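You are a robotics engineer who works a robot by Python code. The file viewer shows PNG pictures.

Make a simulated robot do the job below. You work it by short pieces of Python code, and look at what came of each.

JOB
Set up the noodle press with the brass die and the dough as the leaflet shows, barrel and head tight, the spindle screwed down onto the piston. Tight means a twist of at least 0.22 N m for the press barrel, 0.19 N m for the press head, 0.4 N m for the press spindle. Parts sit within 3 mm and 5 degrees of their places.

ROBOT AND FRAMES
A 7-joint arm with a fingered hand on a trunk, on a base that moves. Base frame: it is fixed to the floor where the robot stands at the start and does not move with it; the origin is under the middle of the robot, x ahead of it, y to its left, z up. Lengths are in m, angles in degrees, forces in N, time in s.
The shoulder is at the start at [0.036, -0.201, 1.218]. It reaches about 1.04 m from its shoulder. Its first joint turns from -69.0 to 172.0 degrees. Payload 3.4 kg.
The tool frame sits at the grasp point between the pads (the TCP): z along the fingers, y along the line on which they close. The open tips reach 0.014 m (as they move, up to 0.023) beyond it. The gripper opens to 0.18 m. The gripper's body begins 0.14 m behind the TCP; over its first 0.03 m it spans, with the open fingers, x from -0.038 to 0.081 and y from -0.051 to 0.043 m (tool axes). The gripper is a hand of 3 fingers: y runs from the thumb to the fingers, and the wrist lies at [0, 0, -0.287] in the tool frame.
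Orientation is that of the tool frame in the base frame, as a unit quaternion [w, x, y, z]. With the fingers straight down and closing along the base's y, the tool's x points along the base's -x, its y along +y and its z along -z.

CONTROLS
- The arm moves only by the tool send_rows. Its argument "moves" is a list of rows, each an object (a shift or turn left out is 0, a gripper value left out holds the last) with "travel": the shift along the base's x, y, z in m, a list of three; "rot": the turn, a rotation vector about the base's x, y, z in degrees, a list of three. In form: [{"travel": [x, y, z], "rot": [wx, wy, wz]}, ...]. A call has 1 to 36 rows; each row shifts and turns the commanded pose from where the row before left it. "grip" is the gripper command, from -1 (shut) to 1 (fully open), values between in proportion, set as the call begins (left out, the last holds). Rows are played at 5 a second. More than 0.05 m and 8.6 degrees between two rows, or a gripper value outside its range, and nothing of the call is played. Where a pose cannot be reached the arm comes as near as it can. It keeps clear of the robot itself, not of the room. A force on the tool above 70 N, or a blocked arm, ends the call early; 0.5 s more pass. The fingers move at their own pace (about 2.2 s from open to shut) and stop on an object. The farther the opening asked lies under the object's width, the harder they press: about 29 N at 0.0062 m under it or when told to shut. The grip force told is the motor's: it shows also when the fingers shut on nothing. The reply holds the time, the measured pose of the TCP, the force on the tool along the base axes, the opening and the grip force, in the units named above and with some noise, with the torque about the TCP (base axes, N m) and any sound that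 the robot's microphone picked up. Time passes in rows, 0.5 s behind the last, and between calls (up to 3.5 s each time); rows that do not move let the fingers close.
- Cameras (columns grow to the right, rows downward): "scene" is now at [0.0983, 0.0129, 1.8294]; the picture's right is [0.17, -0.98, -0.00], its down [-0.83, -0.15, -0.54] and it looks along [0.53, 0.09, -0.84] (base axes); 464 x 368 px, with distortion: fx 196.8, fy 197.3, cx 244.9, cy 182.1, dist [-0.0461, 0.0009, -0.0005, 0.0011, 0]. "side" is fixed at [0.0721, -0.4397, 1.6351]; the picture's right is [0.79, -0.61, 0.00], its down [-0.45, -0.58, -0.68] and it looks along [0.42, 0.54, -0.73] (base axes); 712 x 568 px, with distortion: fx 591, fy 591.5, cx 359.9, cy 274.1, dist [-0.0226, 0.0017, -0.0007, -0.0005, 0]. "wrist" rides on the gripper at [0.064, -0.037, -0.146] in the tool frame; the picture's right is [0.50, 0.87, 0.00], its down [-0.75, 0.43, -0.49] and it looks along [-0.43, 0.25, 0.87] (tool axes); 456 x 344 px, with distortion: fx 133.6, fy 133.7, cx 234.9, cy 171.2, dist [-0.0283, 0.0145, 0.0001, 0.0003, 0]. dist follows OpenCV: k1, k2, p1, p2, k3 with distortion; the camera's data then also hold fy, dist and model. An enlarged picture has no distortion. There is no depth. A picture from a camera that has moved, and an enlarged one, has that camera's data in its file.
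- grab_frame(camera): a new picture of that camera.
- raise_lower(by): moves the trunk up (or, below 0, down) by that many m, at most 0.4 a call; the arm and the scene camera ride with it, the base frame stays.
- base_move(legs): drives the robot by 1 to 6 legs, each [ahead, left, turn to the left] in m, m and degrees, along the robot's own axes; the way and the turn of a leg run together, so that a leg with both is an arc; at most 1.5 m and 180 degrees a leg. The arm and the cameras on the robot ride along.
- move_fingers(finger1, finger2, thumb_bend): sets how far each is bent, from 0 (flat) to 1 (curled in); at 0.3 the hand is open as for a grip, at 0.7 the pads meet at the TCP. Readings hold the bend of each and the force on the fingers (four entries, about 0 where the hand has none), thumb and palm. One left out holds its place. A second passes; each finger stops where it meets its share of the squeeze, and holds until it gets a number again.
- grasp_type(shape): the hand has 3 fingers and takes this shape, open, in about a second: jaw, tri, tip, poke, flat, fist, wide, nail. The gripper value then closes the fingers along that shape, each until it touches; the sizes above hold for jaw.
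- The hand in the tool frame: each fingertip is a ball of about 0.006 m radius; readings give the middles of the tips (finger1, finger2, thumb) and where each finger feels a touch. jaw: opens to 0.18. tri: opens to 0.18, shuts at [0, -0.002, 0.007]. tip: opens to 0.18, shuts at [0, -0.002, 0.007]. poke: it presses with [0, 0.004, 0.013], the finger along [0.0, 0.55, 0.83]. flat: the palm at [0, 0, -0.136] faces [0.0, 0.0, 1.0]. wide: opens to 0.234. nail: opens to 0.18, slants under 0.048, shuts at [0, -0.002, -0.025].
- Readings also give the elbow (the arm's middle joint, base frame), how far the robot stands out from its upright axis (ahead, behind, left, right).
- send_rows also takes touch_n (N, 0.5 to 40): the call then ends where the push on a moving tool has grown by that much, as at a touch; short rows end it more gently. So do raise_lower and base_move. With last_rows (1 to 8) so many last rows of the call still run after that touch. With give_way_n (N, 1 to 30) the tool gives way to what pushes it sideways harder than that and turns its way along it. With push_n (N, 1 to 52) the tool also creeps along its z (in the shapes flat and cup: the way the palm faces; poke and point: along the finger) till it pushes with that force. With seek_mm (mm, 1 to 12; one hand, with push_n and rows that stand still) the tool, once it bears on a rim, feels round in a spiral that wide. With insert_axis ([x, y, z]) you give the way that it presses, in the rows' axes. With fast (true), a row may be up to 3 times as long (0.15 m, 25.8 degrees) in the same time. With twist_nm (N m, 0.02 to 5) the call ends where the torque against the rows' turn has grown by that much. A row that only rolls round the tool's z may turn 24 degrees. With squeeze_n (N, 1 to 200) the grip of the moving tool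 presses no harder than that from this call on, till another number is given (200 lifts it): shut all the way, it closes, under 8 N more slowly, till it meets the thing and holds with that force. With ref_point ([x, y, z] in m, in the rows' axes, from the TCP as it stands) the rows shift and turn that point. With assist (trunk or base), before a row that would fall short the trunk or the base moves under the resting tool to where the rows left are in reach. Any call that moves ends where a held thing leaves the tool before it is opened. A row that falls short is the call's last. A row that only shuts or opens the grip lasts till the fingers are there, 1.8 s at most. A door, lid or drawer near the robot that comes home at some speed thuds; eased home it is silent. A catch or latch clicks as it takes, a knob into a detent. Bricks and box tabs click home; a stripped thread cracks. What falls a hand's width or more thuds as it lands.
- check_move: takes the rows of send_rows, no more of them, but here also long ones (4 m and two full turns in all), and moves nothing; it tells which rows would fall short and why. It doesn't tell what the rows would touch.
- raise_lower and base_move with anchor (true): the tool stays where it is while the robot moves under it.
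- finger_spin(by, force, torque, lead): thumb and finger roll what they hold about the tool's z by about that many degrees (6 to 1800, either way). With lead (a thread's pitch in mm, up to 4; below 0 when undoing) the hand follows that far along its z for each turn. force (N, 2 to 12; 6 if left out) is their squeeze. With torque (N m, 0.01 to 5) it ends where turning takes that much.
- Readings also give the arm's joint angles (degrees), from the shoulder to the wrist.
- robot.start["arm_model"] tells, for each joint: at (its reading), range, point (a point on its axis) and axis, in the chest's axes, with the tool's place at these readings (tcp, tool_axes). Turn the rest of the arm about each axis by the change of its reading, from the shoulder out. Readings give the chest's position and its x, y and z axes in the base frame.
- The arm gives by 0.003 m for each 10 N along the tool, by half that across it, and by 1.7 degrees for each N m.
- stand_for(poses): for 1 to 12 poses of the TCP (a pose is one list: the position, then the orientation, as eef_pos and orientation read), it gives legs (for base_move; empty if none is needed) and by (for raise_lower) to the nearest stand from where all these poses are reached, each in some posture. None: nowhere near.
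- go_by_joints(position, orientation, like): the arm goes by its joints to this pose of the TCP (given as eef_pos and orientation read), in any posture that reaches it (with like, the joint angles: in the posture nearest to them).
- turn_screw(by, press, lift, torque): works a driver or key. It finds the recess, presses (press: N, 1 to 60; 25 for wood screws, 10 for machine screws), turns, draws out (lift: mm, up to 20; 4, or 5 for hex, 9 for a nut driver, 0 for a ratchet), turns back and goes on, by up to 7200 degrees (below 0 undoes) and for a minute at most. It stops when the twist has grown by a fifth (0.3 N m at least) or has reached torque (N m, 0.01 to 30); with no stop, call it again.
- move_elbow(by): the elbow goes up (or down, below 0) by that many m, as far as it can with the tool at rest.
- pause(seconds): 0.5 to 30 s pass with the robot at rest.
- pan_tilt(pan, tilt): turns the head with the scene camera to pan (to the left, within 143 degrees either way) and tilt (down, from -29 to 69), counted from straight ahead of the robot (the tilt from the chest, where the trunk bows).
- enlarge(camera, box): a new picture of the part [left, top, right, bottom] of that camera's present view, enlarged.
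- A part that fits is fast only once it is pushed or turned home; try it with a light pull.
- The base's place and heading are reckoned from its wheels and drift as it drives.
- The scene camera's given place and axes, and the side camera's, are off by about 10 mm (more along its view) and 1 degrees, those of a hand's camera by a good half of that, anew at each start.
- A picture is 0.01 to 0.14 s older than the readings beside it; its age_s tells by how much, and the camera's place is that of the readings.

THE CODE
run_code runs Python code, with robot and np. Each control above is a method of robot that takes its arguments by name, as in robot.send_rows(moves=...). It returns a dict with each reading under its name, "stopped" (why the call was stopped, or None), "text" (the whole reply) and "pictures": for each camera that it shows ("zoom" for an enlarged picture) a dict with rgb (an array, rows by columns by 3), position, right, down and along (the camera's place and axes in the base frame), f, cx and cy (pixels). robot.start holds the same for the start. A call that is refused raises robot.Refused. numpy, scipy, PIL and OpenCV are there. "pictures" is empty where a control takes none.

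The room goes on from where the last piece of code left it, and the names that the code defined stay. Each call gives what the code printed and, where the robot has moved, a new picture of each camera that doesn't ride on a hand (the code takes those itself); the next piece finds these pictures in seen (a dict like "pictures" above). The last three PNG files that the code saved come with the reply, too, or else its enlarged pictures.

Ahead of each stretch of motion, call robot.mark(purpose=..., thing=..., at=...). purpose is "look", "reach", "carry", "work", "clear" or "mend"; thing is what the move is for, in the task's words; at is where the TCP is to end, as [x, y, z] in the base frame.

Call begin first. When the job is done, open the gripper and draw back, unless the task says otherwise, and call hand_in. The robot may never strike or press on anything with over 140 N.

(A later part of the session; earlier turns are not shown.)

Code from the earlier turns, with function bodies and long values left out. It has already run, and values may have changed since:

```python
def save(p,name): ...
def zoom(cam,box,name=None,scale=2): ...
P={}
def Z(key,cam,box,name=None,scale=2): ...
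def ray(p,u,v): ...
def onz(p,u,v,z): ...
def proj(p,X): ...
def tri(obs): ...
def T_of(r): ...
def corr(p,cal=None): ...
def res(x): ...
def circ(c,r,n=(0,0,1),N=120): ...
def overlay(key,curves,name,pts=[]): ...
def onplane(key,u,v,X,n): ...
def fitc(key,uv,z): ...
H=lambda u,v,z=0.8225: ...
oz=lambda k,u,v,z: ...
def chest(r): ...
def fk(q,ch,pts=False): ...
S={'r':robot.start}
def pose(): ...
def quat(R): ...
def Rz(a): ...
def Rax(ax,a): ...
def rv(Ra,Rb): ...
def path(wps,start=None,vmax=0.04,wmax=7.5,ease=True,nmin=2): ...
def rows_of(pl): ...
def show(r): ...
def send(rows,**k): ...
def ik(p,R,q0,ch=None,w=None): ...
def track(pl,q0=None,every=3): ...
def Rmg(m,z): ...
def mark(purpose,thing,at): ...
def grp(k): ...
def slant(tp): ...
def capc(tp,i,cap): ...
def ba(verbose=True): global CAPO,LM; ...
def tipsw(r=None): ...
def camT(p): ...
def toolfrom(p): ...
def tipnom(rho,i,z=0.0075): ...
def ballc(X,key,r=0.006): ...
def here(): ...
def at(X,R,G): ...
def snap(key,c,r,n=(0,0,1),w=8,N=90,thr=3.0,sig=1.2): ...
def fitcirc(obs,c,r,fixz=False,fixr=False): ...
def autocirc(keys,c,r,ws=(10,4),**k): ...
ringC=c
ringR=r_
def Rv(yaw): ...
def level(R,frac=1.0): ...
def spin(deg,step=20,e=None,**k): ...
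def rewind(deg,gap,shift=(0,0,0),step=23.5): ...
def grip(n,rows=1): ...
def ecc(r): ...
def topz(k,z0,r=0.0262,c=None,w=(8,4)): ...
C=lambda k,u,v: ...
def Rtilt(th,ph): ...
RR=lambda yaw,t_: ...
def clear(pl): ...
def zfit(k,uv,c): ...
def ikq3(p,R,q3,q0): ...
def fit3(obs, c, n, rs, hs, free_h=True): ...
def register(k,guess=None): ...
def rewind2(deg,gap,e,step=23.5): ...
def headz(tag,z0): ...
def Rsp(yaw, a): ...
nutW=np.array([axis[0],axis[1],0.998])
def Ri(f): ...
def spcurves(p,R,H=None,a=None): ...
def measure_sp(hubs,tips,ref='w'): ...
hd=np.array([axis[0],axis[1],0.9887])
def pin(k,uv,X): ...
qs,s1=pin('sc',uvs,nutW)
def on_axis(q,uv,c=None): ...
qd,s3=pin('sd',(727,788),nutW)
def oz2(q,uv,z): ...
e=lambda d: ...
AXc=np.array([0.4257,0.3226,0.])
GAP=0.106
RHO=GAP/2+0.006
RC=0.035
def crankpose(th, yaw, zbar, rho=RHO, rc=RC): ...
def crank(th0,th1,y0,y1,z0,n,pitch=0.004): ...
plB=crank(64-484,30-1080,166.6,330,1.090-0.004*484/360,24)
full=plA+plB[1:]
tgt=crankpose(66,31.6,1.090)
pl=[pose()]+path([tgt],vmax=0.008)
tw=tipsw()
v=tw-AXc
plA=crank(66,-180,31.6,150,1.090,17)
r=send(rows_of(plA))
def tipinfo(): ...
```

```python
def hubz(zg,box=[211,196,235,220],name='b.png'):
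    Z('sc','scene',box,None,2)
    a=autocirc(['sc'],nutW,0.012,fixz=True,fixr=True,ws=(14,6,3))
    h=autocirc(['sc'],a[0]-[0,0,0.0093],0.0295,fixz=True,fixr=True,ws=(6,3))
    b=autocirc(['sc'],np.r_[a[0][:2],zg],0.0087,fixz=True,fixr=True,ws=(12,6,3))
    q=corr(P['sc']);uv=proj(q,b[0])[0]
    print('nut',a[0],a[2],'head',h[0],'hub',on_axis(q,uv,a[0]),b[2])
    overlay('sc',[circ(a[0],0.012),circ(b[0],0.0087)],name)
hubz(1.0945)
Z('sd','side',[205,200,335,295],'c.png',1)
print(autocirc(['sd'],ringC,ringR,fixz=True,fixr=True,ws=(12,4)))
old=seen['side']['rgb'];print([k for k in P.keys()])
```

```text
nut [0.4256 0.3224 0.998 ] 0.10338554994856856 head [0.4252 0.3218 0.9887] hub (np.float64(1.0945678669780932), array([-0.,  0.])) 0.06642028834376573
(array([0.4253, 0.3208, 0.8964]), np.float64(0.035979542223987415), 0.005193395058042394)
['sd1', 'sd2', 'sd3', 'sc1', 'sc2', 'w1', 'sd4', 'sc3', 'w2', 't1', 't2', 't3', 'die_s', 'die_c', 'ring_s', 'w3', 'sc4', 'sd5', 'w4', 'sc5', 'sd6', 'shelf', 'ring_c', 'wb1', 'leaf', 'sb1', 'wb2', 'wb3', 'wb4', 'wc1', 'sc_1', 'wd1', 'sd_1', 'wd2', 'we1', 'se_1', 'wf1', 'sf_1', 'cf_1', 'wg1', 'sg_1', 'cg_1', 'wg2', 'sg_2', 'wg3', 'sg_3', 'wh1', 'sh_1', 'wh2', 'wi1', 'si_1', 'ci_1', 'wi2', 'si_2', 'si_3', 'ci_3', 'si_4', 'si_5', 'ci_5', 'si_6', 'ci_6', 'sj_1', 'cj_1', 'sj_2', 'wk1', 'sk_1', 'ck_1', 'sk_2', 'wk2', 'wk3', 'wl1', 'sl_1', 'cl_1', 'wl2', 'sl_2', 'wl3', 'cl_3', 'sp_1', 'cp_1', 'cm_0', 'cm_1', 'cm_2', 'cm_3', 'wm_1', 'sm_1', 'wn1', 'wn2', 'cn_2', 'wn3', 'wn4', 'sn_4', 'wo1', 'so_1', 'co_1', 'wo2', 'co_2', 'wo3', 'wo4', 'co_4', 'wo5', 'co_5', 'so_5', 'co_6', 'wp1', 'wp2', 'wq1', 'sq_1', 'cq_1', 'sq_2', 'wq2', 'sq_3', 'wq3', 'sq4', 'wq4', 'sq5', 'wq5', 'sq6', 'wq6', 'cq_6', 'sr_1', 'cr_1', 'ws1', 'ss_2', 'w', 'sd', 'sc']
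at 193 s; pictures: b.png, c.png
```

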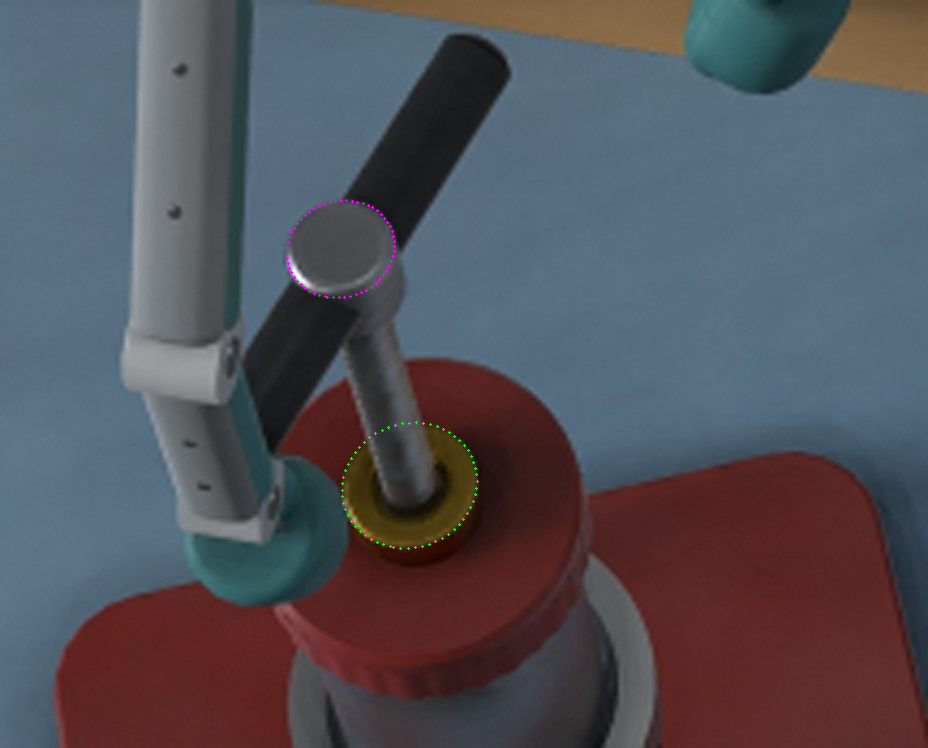

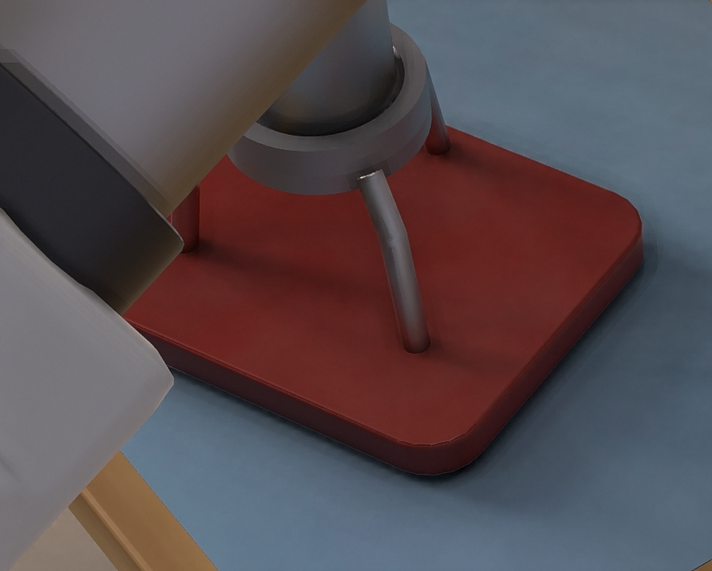

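```python
print(S['r']['fingertips'],S['r'].get('touch'),np.linalg.norm(np.array(S['r']['fingertips'])[:,:2],axis=1))
zb=1.090-0.004*246/360
plB=crank(-180,20-1080,150,332,zb,33)
rows=rows_of(plB);print(max(np.linalg.norm(r_['travel']) for r_ in rows),max(np.linalg.norm(r_['rot']) for r_ in rows),np.array([p for p,R in plB]).max(0))
print(robot.check_move(moves=rows)['text'])
track(plB,every=8)
```

```text
[[0.0515, 0.0301, 0.0083], [-0.0532, 0.0313, 0.0073], [-0.0002, -0.0597, 0.0078]] [None, [-0.0557, 0.0272, 0.005], None] [0.0597 0.0617 0.0597]
0.02291538078869163 5.796178343949112 [0.5083 0.4164 1.0928]
every row is in reach
fingertips at the last pose, as now bent (base frame): [[0.369, 0.383, 1.075], [0.462, 0.334, 1.077], [0.371, 0.279, 1.077]]
0 [117.  -0. -98.  76. -64.  89.  14.] elbow [ 0.39 -0.03  1.37] wrist [0.45 0.32 1.38]  
8 [113.  -6. -96.  61. -68.  93. -35.] elbow [0.39 0.01 1.35] wrist [0.5  0.35 1.38]  
16 [113. -14. -91.  65. -70.  93. -69.] elbow [0.38 0.06 1.34] wrist [0.41 0.41 1.38]  
24 [ 110.   -2.  -86.   86.  -73.   94. -105.] elbow [ 0.4  -0.02  1.34] wrist [0.37 0.33 1.37]  
32 [ 107.   -3.  -84.   81.  -77.   98. -154.] elbow [ 0.41 -0.01  1.32] wrist [0.4  0.34 1.37]  
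33 [ 107.   -2.  -84.   82.  -77.   98. -156.] elbow [ 0.41 -0.02  1.32] wrist [0.4  0.33 1.37]
at 193 s; pictures: scene, side
```

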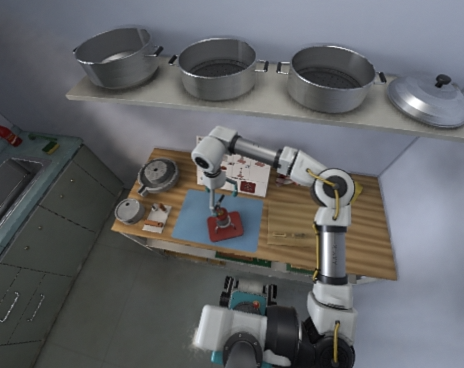

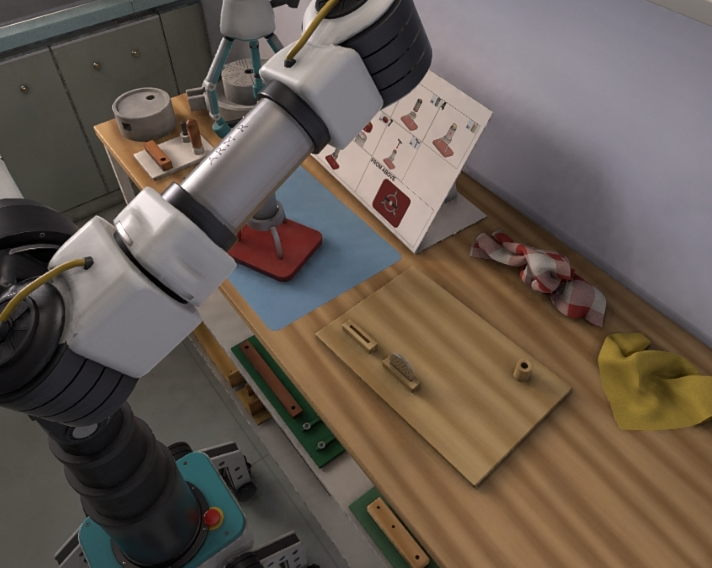

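```python
mark('work','press spindle',plB[-1][0])
r=send(rows)
tipinfo();print(plB[-1][0],r['elbow'],r['fingertips'],r.get('touch'),r["joints allow a turn about the tool's z of"])
print([l for l in r['text'].split('\n') if 'sound' in l or 'heard' in l])
hubz(1.0850,[211,198,235,222])
Z('w','wrist',[155,90,315,240],'a.png',2)
Z('sd','side',[205,200,335,295],None,1)
print(autocirc(['sd'],ringC,ringR,fixz=True,fixr=True,ws=(12,4)))
```

```text
t 200.1 stop: None | p [0.3986 0.3318 1.0836] z [-0.006 -0.007 -1.   ] yaw -27.8 | F [-1.8, 1.4, 0.6] T [-0.02, -0.02, 0.12] | gap 0.1082 0.0 ff [0.0, 1.6, 0.1, 0.0, 0.0, 0.0] | q [107.4, -1.9, -83.1, 82.3, -76.4, 98.6, -156.1]
r [0.0838 0.0368 0.0701] th [ 134.5   20.2 -141.4] z [1.0751 1.0743 1.0763]
[0.3996 0.3325 1.083 ] [0.4057, -0.0174, 1.3153] [[0.0515, 0.0301, 0.0083], [-0.0529, 0.0319, 0.0089], [-0.0002, -0.0597, 0.0078]] [None, [-0.0574, 0.0291, 0.0043], None] [360.0, -10.0]
[]
nut [0.4257 0.3225 0.998 ] 0.05188690363521799 head [0.4248 0.322  0.9887] hub (np.float64(1.0827919560813881), array([ 0.0006, -0.0011])) 0.09817096832315068
(array([0.4235, 0.3162, 0.8964]), np.float64(0.035979542223987415), 0.0771425249819907)
at 200 s; pictures: scene, side, b.png, a.png
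```

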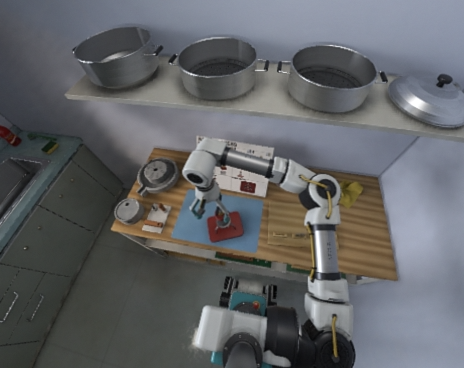

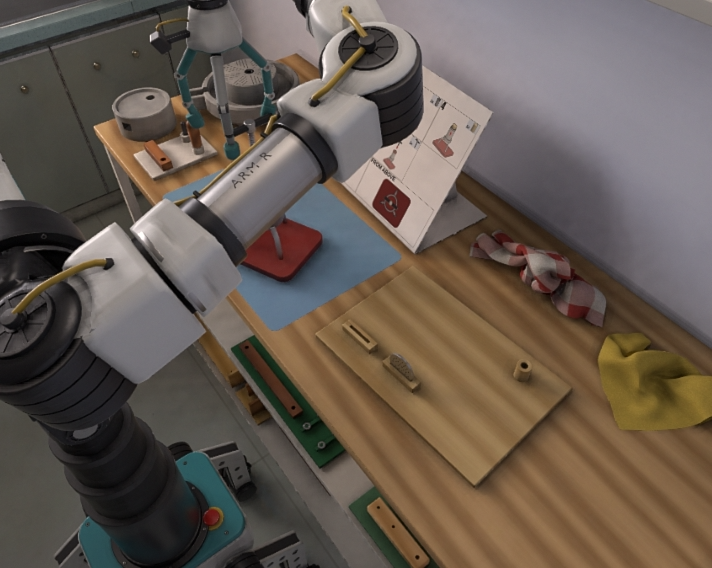

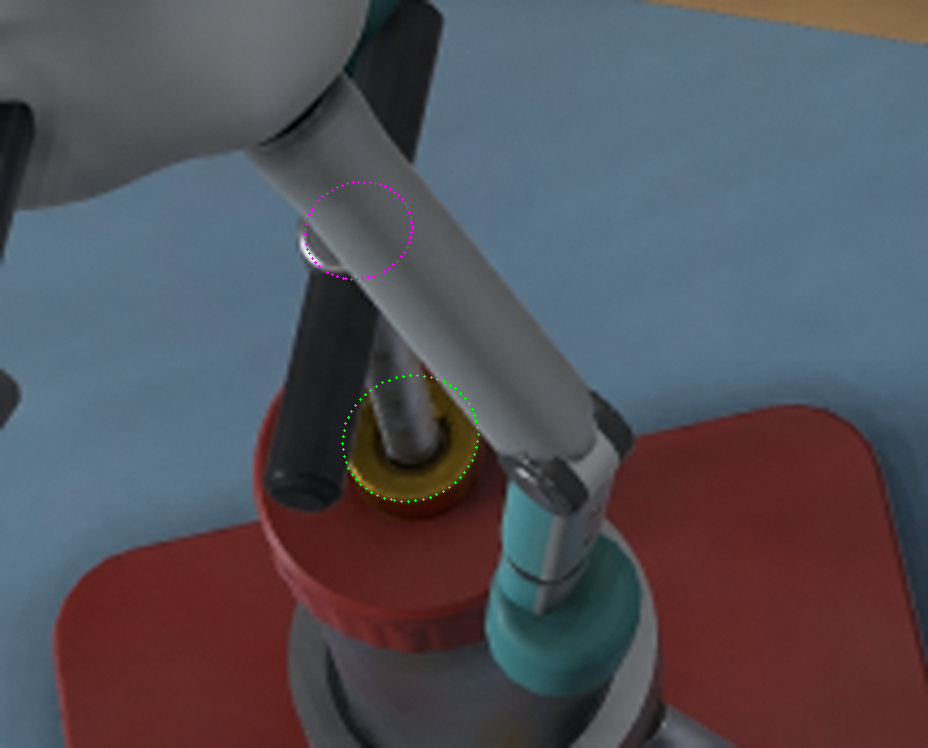

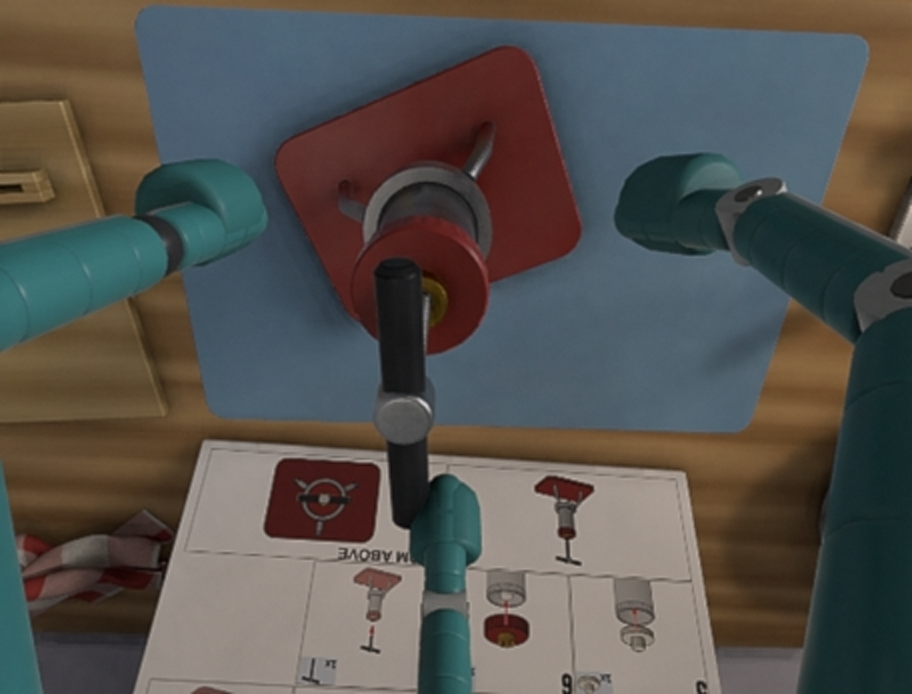

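```python
Z('sd','side',[215,95,295,165],'c.png',2)
Z('w','wrist',[195,125,265,215],None,2)
pw,Rw=toolfrom(P['w'])
qw=corr(P['w'])
b=autocirc(['w'],np.r_[AXc[:2],1.085],0.0087,fixz=True,fixr=False,ws=(16,8,4));print(b)
hubT=Rw.T@(b[0]-pw);print('tool',pw,'hub in tool',hubT)
overlay('w',[circ(b[0],b[1]),circ(nutW,0.012),circ(hd,0.0295),np.array([np.r_[b[0][:2],1.078]+e(1.5)*t for t in np.linspace(-.045,.045,100)])],'a.png')
overlay('sd',[circ(np.r_[ringC[:2],1.085],0.0087),np.array([np.r_[ringC[:2],1.078]+e(1.5)*t for t in np.linspace(-.045,.045,100)])],'c.png')
```

```text
(array([0.4242, 0.3224, 1.085 ]), np.float64(0.007932123474629306), 0.11778995059164368)
tool [0.3976 0.3338 1.0802] hub in tool [-0.0288  0.0024 -0.0048]
at 200 s; pictures: a.png, c.png
```

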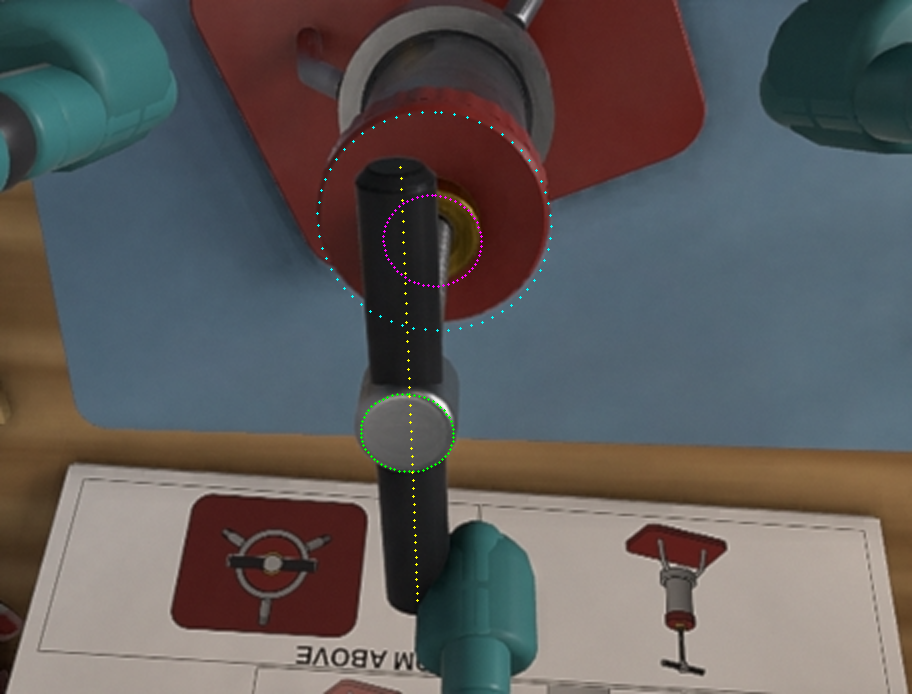

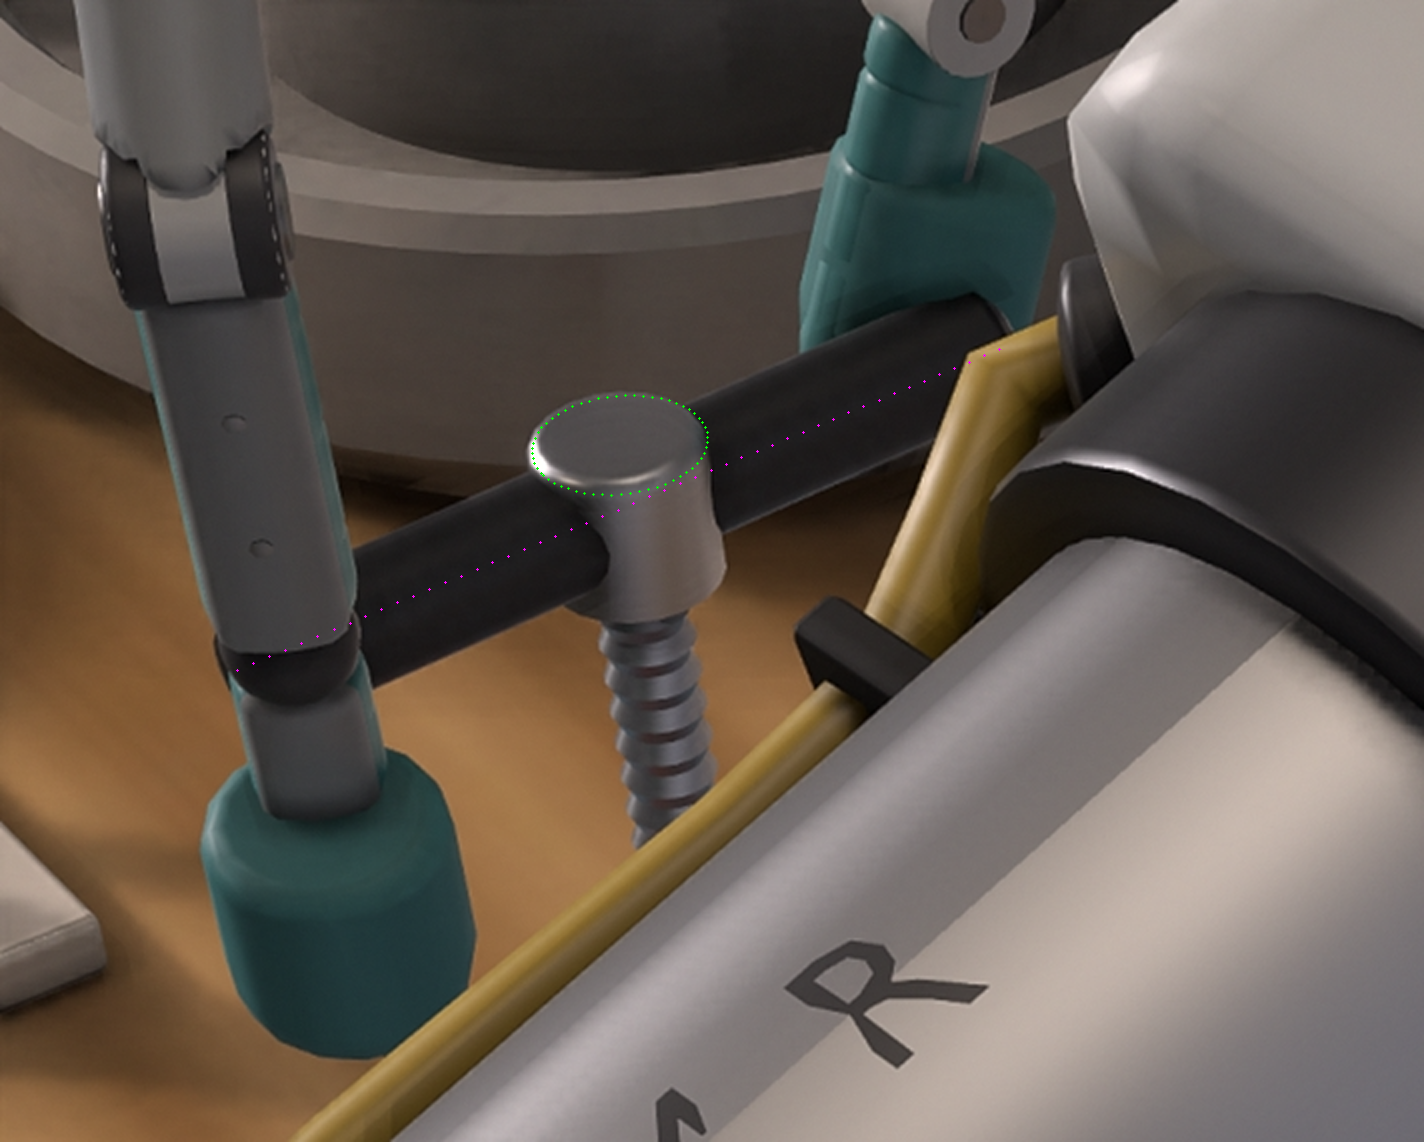

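```python
def locate(zh,key='w',hubuv=None):
    q=corr(P[key]);pw,Rw=toolfrom(P[key])
    h=autocirc([key],hd,0.0295,fixz=True,fixr=True,ws=(14,8,4))
    if hubuv is None:
        b=autocirc([key],np.r_[AXc[:2],zh],0.0085,fixz=True,fixr=True,ws=(16,8,4));hubuv=proj(q,b[0])[0]
    obs=[(np.r_[AXc[:2],0.9887],proj(q,h[0])[0]),(np.r_[AXc[:2],zh],hubuv)]
    A=np.zeros((3,3));bb=np.zeros(3)
    for X,uv in obs:
        o,d=ray(q,*uv);M=np.eye(3)-np.outer(d,d);A+=M;bb+=M@(X-o)
    s=np.linalg.solve(A+np.eye(3)*2e-3,bb)
    print('head fit',h[0],round(h[2],2),'hubuv',hubuv,'shift',s,'tool',pw+s,'z',Rw[:,2].round(3))
    return pw+s,Rw
for i in range(3):
    Z('w','wrist',[195,125,265,215],None,2);pt,Rt=locate(1.085,hubuv=(407,431));print(Rt.T@(np.r_[AXc[:2],1.0775]-pt))
```

```text
head fit [0.4251 0.3211 0.9887] 0.27 hubuv (407, 431) shift [-0.0017  0.0012  0.0055] tool [0.3959 0.335  1.0857] z [-0.005 -0.009 -1.   ]
[-0.0321  0.0031  0.0082]
head fit [0.4251 0.3211 0.9887] 0.24 hubuv (407, 431) shift [-0.0016  0.0012  0.0055] tool [0.396  0.335  1.0857] z [-0.005 -0.009 -1.   ]
[-0.0321  0.003   0.0081]
head fit [0.4251 0.3211 0.9887] 0.28 hubuv (407, 431) shift [-0.0017  0.0012  0.0055] tool [0.3959 0.335  1.0857] z [-0.005 -0.009 -1.   ]
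[-0.0321  0.0031  0.0082]
at 200 s; pictures: 378_zoom.png, 379_zoom.png, 380_zoom.png
```

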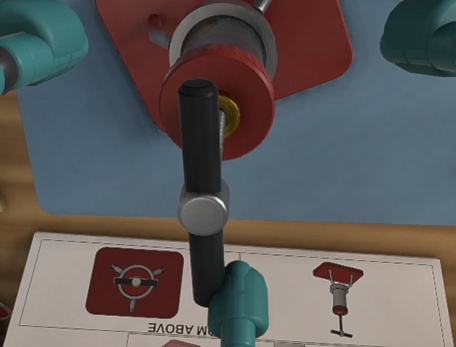

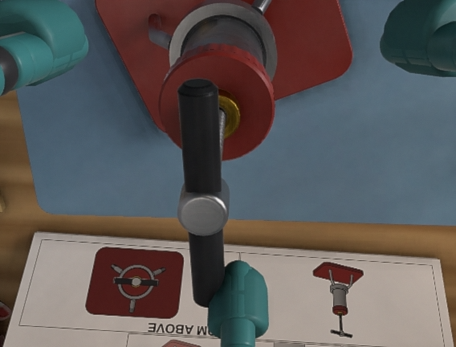

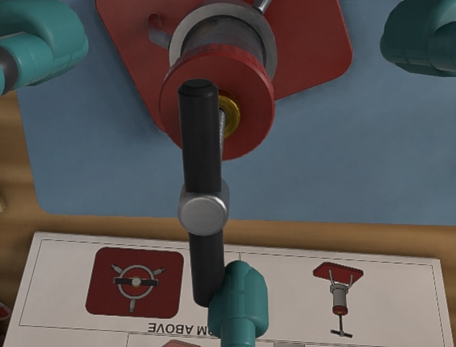

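```python
p0,R0=pose()
d=np.array([0.0165,0.0065,0.0005]);lv=np.array(level(R0,0.9))
mark('work','press spindle',p0+d)
rows=[{'travel':[float(x) for x in d*f],'rot':[float(x) for x in lv*f]} for f in (0.25,0.35,0.27,0.13)]
r=send(rows,grip=0.071/0.09-1,squeeze_n=200)
tipinfo();print(r['fingertips'],r.get('touch'))
Z('w','wrist',[195,110,275,200],None,2)
pw,Rw=toolfrom(P['w']);print(pw)
b=autocirc(['w'],np.r_[AXc[:2],1.085],0.0085,fixz=True,fixr=True,ws=(16,8,4));print(b,Rw.T@(b[0]-pw))
overlay('w',[circ(b[0],b[1]),circ(hd,0.0295),np.array([np.r_[b[0][:2],1.0775]+e(1.5)*t for t in np.linspace(-.045,.045,100)])],'a.png',pts=[pw+Rw@np.array(t) for t in r['fingertips']])
Z('sc','scene',[200,185,250,235],'b.png',2)
```

```text
t 201.8 stop: None | p [0.4146 0.3385 1.0837] z [ 0.     0.002 -1.   ] yaw -27.9 | F [0.5, 0.4, 0.7] T [-0.01, 0.0, 0.03] | gap 0.0709 0.0 ff [0.0, 0.0, 0.0, 0.0, 0.1, 0.0] | q [107.3, -2.5, -83.2, 79.3, -77.1, 98.4, -158.6]
r [0.0605 0.0355 0.0378] th [ 122.2   28.9 -144. ] z [1.0768 1.0764 1.0768]
[[0.0352, 0.0213, 0.007], [-0.0367, 0.0208, 0.0073], [-0.0006, -0.0428, 0.0068]] None
[0.4146 0.3397 1.0835]
(array([0.4259, 0.3222, 1.085 ]), 0.0085, 0.1455706622765342) [-0.0182 -0.0102 -0.0016]
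at 202 s; pictures: scene, side, a.png, b.png
```

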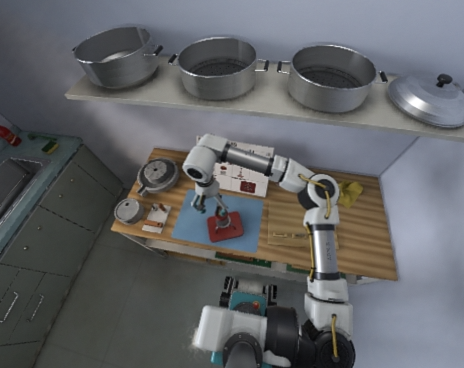

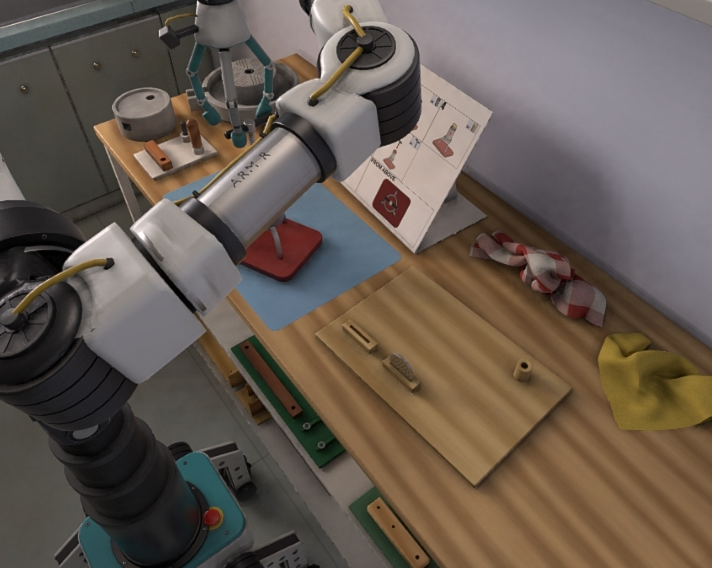

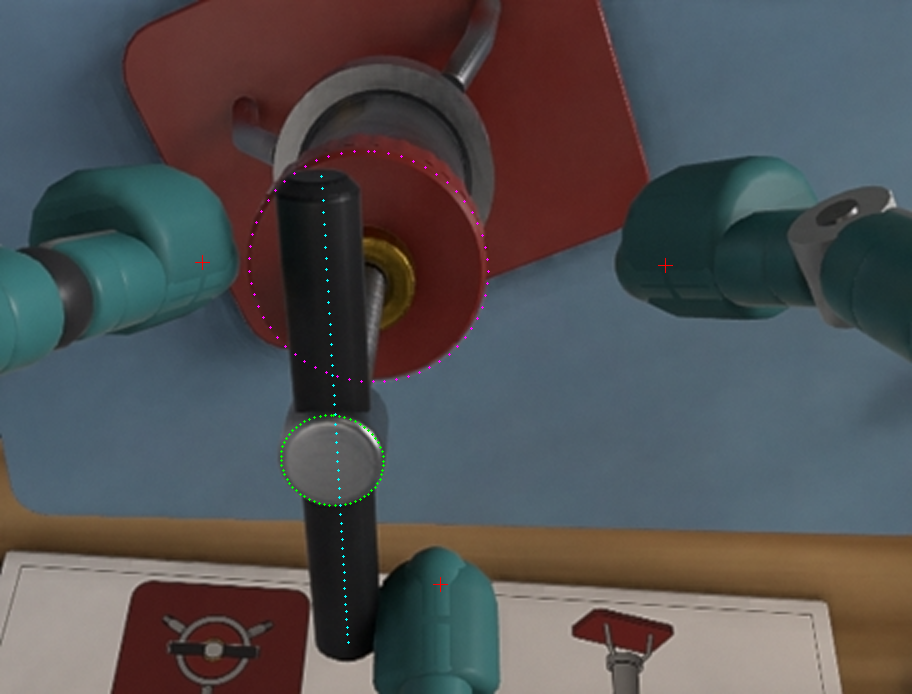

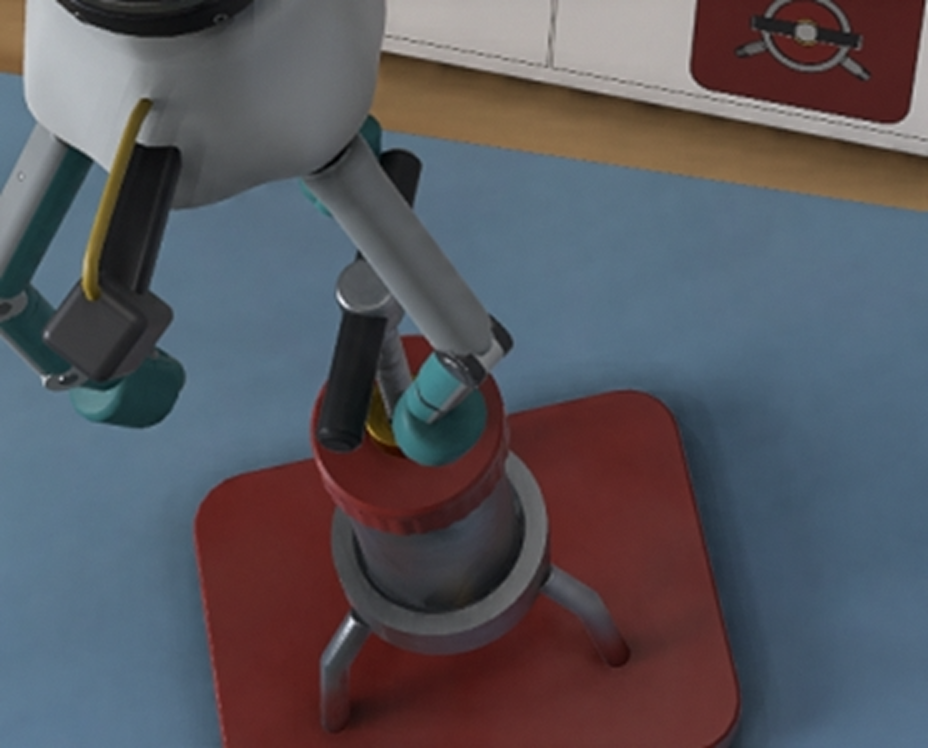

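```python
eT=np.array([-0.0184,-0.0105,0.0])
p0,R0=pose()
mark('work','press spindle',[AXc[0],AXc[1],1.080])
rows=[{'rot':[0,0,-7]},{'rot':[0,0,-8]},{'rot':[0,0,-16]}]+[{'rot':[0,0,-20]}]*4+[{'rot':[0,0,-12]}]+[{'rot':[0,0,-7.2],'travel':[0,0,-0.000125]}]*28
r=send(rows,twist_nm=0.16,ref_point=[float(x) for x in R0@eT])
print(r['text'])
tipinfo()
def tq(r):
    p,R=T_of(r);F=np.array(r.get('mean force',r['ft_force']));return r['wrist_torque'][2]+np.cross(-(R@eT),F)[2]
print('twist about the spindle',tq(r))
hubz(1.0815,[211,198,235,222])
Z('w','wrist',[195,110,275,200],'a.png',2)
Z('sd','side',[205,100,335,295],'c.png',2)
```

```text
Traceback (most recent call last):
  File "code115", line 5, in <module>
    r=send(rows,twist_nm=0.16,ref_point=[float(x) for x in R0@eT])
  File "code14", line 36, in send
    def send(rows,**k): return show(robot.send_rows(moves=rows,**k))
                                    ~~~~~~~~~~~~~~~^^^^^^^^^^^^^^^^
Refused: row 3 steps farther than a row can; nothing moved
at 202 s; pictures: scene, side
```

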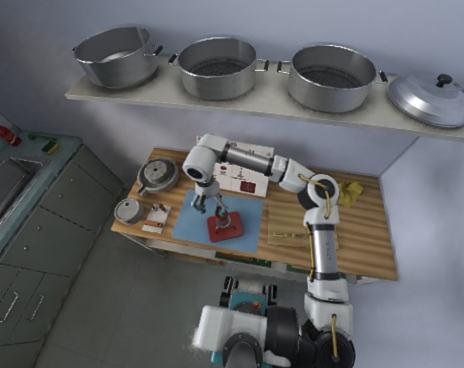

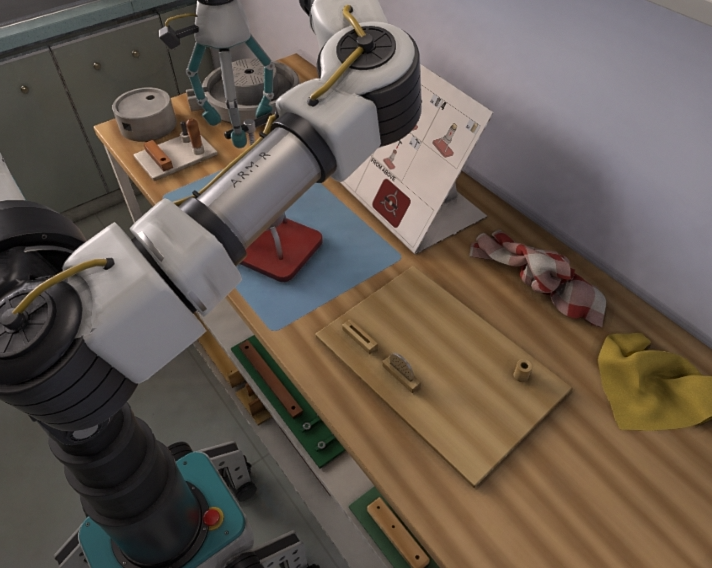

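```python
rows=[{'rot':[0,0,-6]}]+[{'rot':[0,0,-8.5],'travel':[0,0,-0.000095]}]*20+[{'rot':[0,0,-8],'travel':[0,0,-0.00009]}]*15
r=send(rows,twist_nm=0.15,ref_point=[float(x) for x in R0@eT])
print(r['text'])
tipinfo()
def tq(r):
    p,R=T_of(r);F=np.array(r.get('mean force',r['ft_force']));return r['wrist_torque'][2]+np.cross(-(R@eT),F)[2]
print('twist about the spindle',tq(r))
hubz(1.0815,[211,198,235,222])
Z('w','wrist',[195,110,275,200],'a.png',2)
Z('sd','side',[205,100,335,295],'c.png',2)
```

```text
t 204.3 stop: stopped in row 9: the torque grew by the amount asked; the commanded pose is now the measured one | p [0.4399 0.3382 1.0819] z [-0.001  0.001 -1.   ] yaw -94.9 | F [0.8, 1.2, -0.5] T [0.04, 0.01, 0.07] | gap 0.0699 0.0 ff [0.0, 1.5, 0.0, 0.0, 1.6, 0.0] | q [109.7, -2.3, -87.8, 75.6, -74.3, 95.4, -96.2]
time_s: 204.3
eef_pos: [0.4399, 0.3382, 1.0819]
orientation: [-0.001, 0.737, 0.676, 0.0]
ft_force: [0.8, 1.2, -0.5]
wrist_torque: [0.04, 0.01, 0.07]
finger_gap: 0.0699
gripper_force: 0.0
shape: jaw
bend: [0.54, 0.54, 0.55]
finger forces: [0.0, 1.5, 0.0, 0.0, 1.6, 0.0]
fingertips: [[0.036, 0.0208, 0.0071], [-0.0367, 0.0196, 0.0071], [0.0005, -0.0419, 0.0088]]
touch: [-, [-0.0426, 0.0183, 0.0032], [0.0032, -0.0382, 0.0065]]
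joint angles: [109.7, -2.3, -87.8, 75.6, -74.3, 95.4, -96.2]
elbow: [0.402, -0.0134, 1.3296]
joints allow a turn about the tool's z of: [300.0, -70.0]
trunk travel left (down, up): [-0.326, 0.217]
robot x, y, heading: [-0.0026, 0.1423, -0.2]
stands out: [0.549, 0.258, 0.287, 0.263]
chest position: [0.0204, 0.1389, 1.2178]
chest axes: [[0.9985, -0.0006, -0.0551], [0.0006, 1.0, 0.0009], [0.0551, -0.0009, 0.9985]]
head pan, tilt: [10.0, 57.1]
stopped in row 9: the torque grew by the amount asked; the commanded pose is now the measured one
r [0.0626 0.038  0.0339] th [ 52.6 -36.5 144.4] z [1.0748 1.0747 1.0732]
twist about the spindle 0.07051468229638473
nut [0.4257 0.3224 0.998 ] 0.08620802003063854 head [0.4251 0.3218 0.9887] hub (np.float64(1.0840562639000861), array([ 0., -0.])) 0.0800532460640685
at 204 s; pictures: scene, side, b.png, a.png, c.png
```

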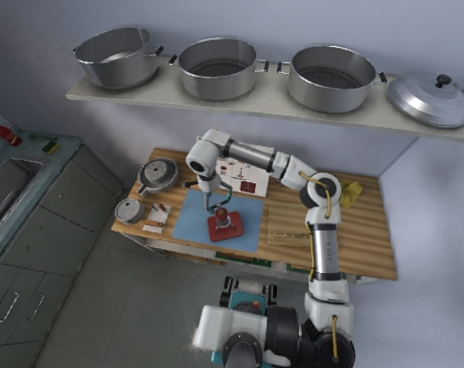

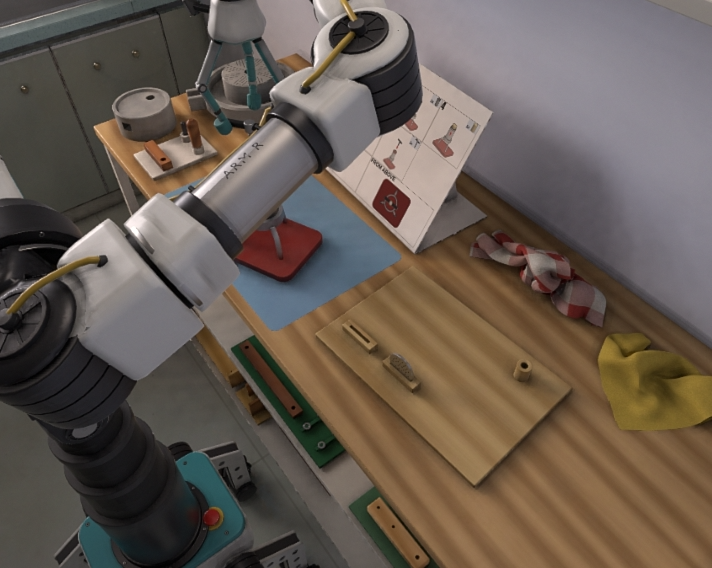

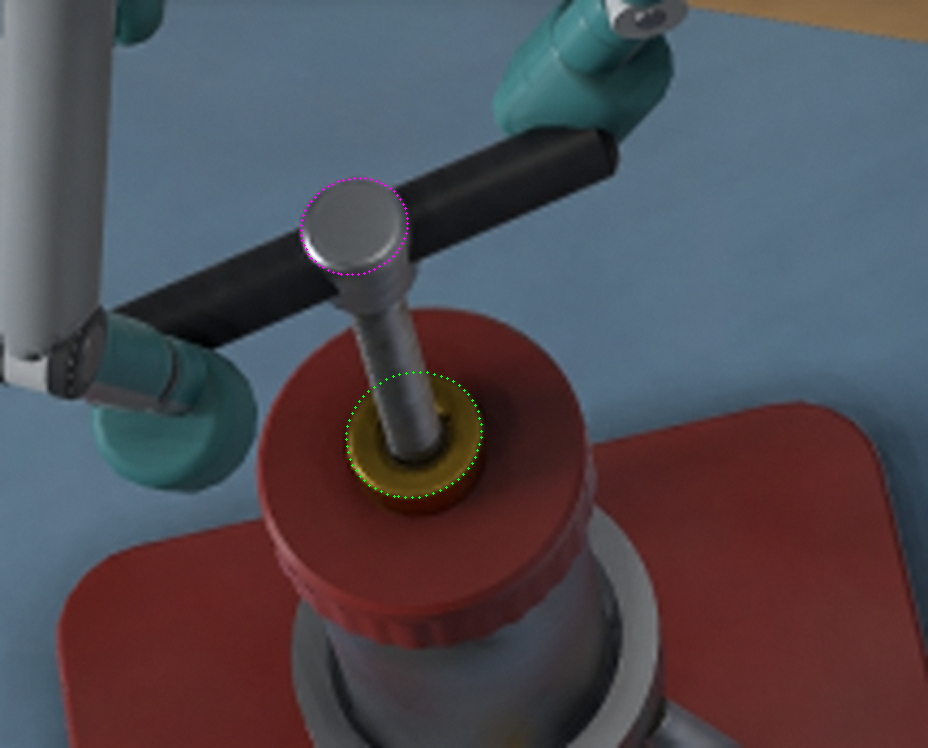

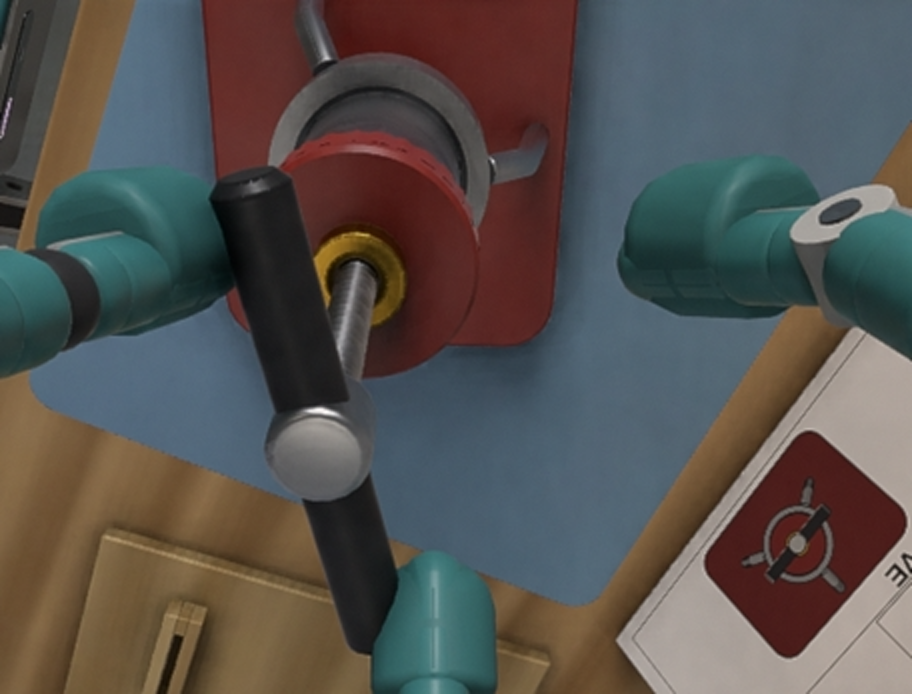

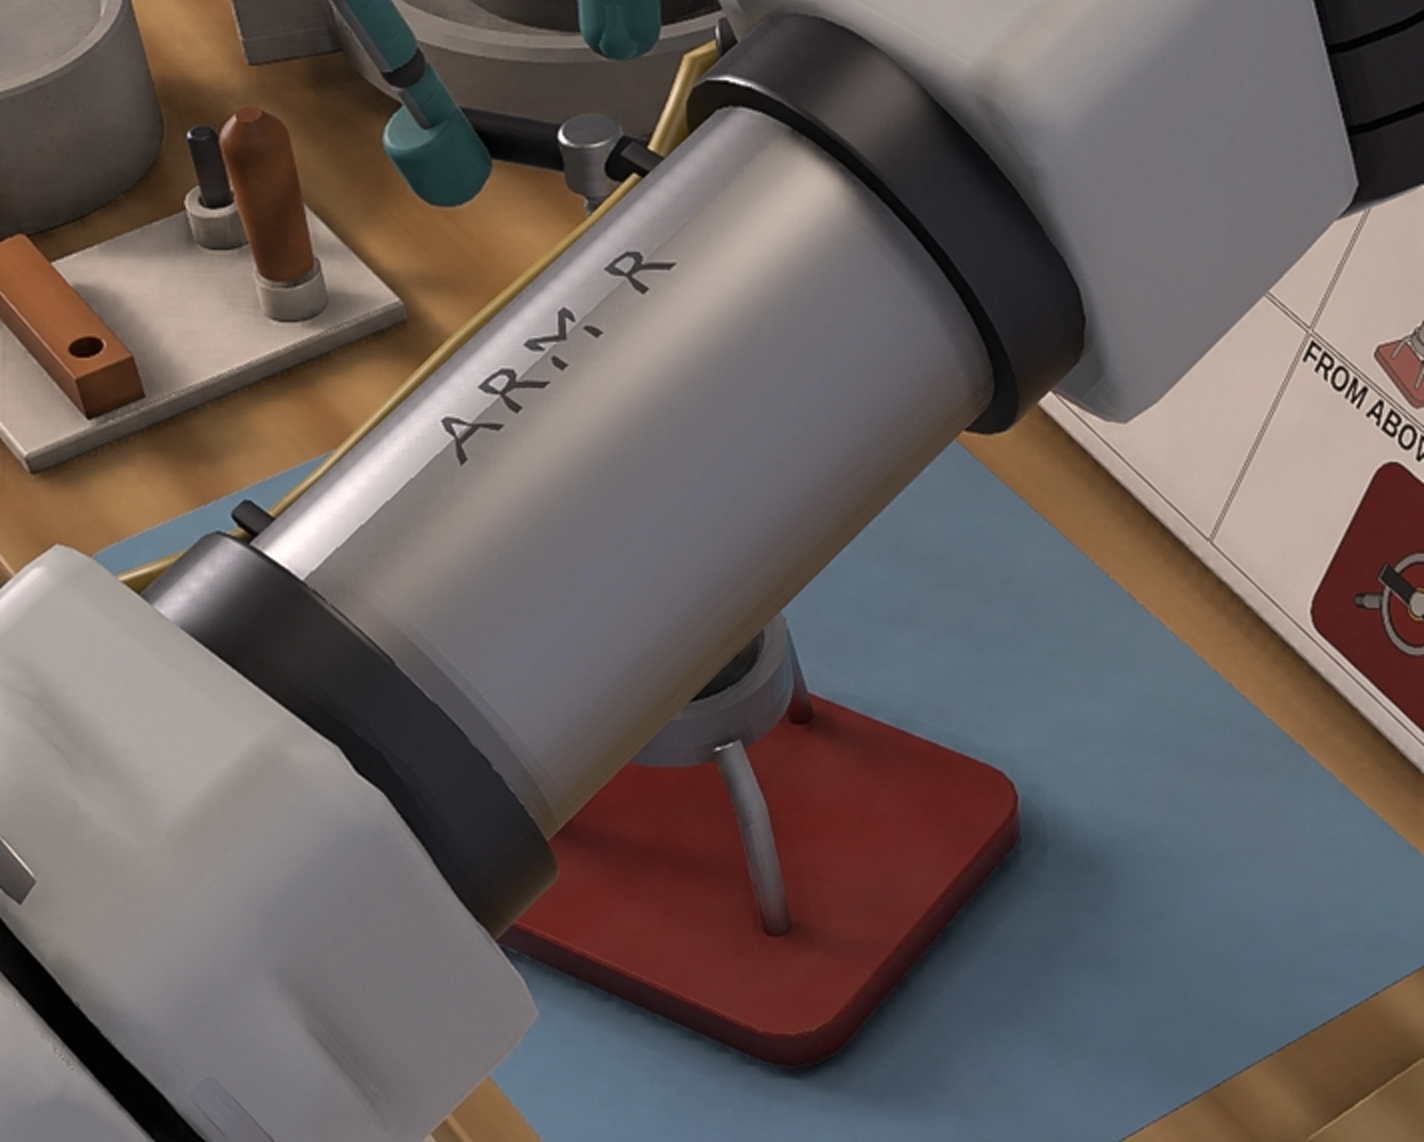

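```python
def axisT(zh,guess=None):
    pw,Rw=toolfrom(P['w'])
    g=np.r_[AXc[:2],zh] if guess is None else oz('w',*guess,zh)
    b=autocirc(['w'],g,0.0085,fixz=True,fixr=True,ws=(12,6,3));uv=proj(corr(P['w']),b[0])[0]
    p,R=pose();zt=(p[2]+pw[2])/2-zh
    o,d=ray(*C('w',*uv));o=Rw.T@(o-pw);d=Rw.T@d;X=o+d*(zt-o[2])/d[2]
    print('uv',uv,'cam tool',pw,'axis in tool',X,'by reading',R.T@(np.r_[AXc[:2],zh]-p));return X
X=axisT(1.0841,(320,453))
eT=np.r_[X[:2],0]
p0,R0=pose()
rows=[{'rot':[0,0,-d],'travel':[0,0,-0.004*d/360]} for d in [2,2,2,3,3,3,4,4,5,6]+[7.5]*26]
print(sum(-x['rot'][2] for x in rows))
```

```text
uv [310.0888 458.6268] cam tool [0.4396 0.3398 1.083 ] axis in tool [-0.0195 -0.0136 -0.0017] by reading [-0.0168 -0.0128 -0.0022]
229.0
at 204 s; pictures: none, as the robot has not moved
```

```python
eT=np.array([-0.0183,-0.0122,0])
r=send(rows,twist_nm=0.17,ref_point=[float(x) for x in R0@eT])
print(r['fingertips'],r.get('touch'),[l for l in r['text'].split('\n') if 'sound' in l or 'heard' in l or 'allow' in l])
tipinfo()
print('twist about the spindle',tq(r))
hubz(1.082,[211,198,235,222])
Z('w','wrist',[195,110,275,200],'a.png',2)
Z('sd','side',[205,100,335,295],'c.png',2)
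```

```text
t 207.1 stop: stopped in row 6: the torque grew by the amount asked; the commanded pose is now the measured one | p [0.4428 0.3344 1.0834] z [-0.001  0.004 -1.   ] yaw -107.0 | F [-1.6, 1.7, -1.6] T [-0.05, -0.05, 0.22] | gap 0.0706 0.0 ff [0.0, 3.5, 0.0, 0.0, 3.7, 0.1] | q [110.1, -1.7, -88.4, 75.8, -73.8, 94.9, -84.6]
[[0.036, 0.0208, 0.0071], [-0.0377, 0.0207, 0.0064], [-0.0002, -0.0418, 0.0071]] [None, [-0.0418, 0.0188, 0.0042], [0.0023, -0.0378, 0.0073]] ["joints allow a turn about the tool's z of: [290.0, -90.0]"]
r [0.0622 0.0398 0.0331] th [ 40.2 -49.5 133.9] z [1.0764 1.0768 1.0764]
twist about the spindle 0.27122321906429736
nut [0.4258 0.3224 0.998 ] 0.08343186702483574 head [0.4252 0.3219 0.9887] hub (np.float64(1.083989427901847), array([ 0., -0.])) 0.07806592671582256
at 207 s; pictures: scene, side, b.png, a.png, c.png
```

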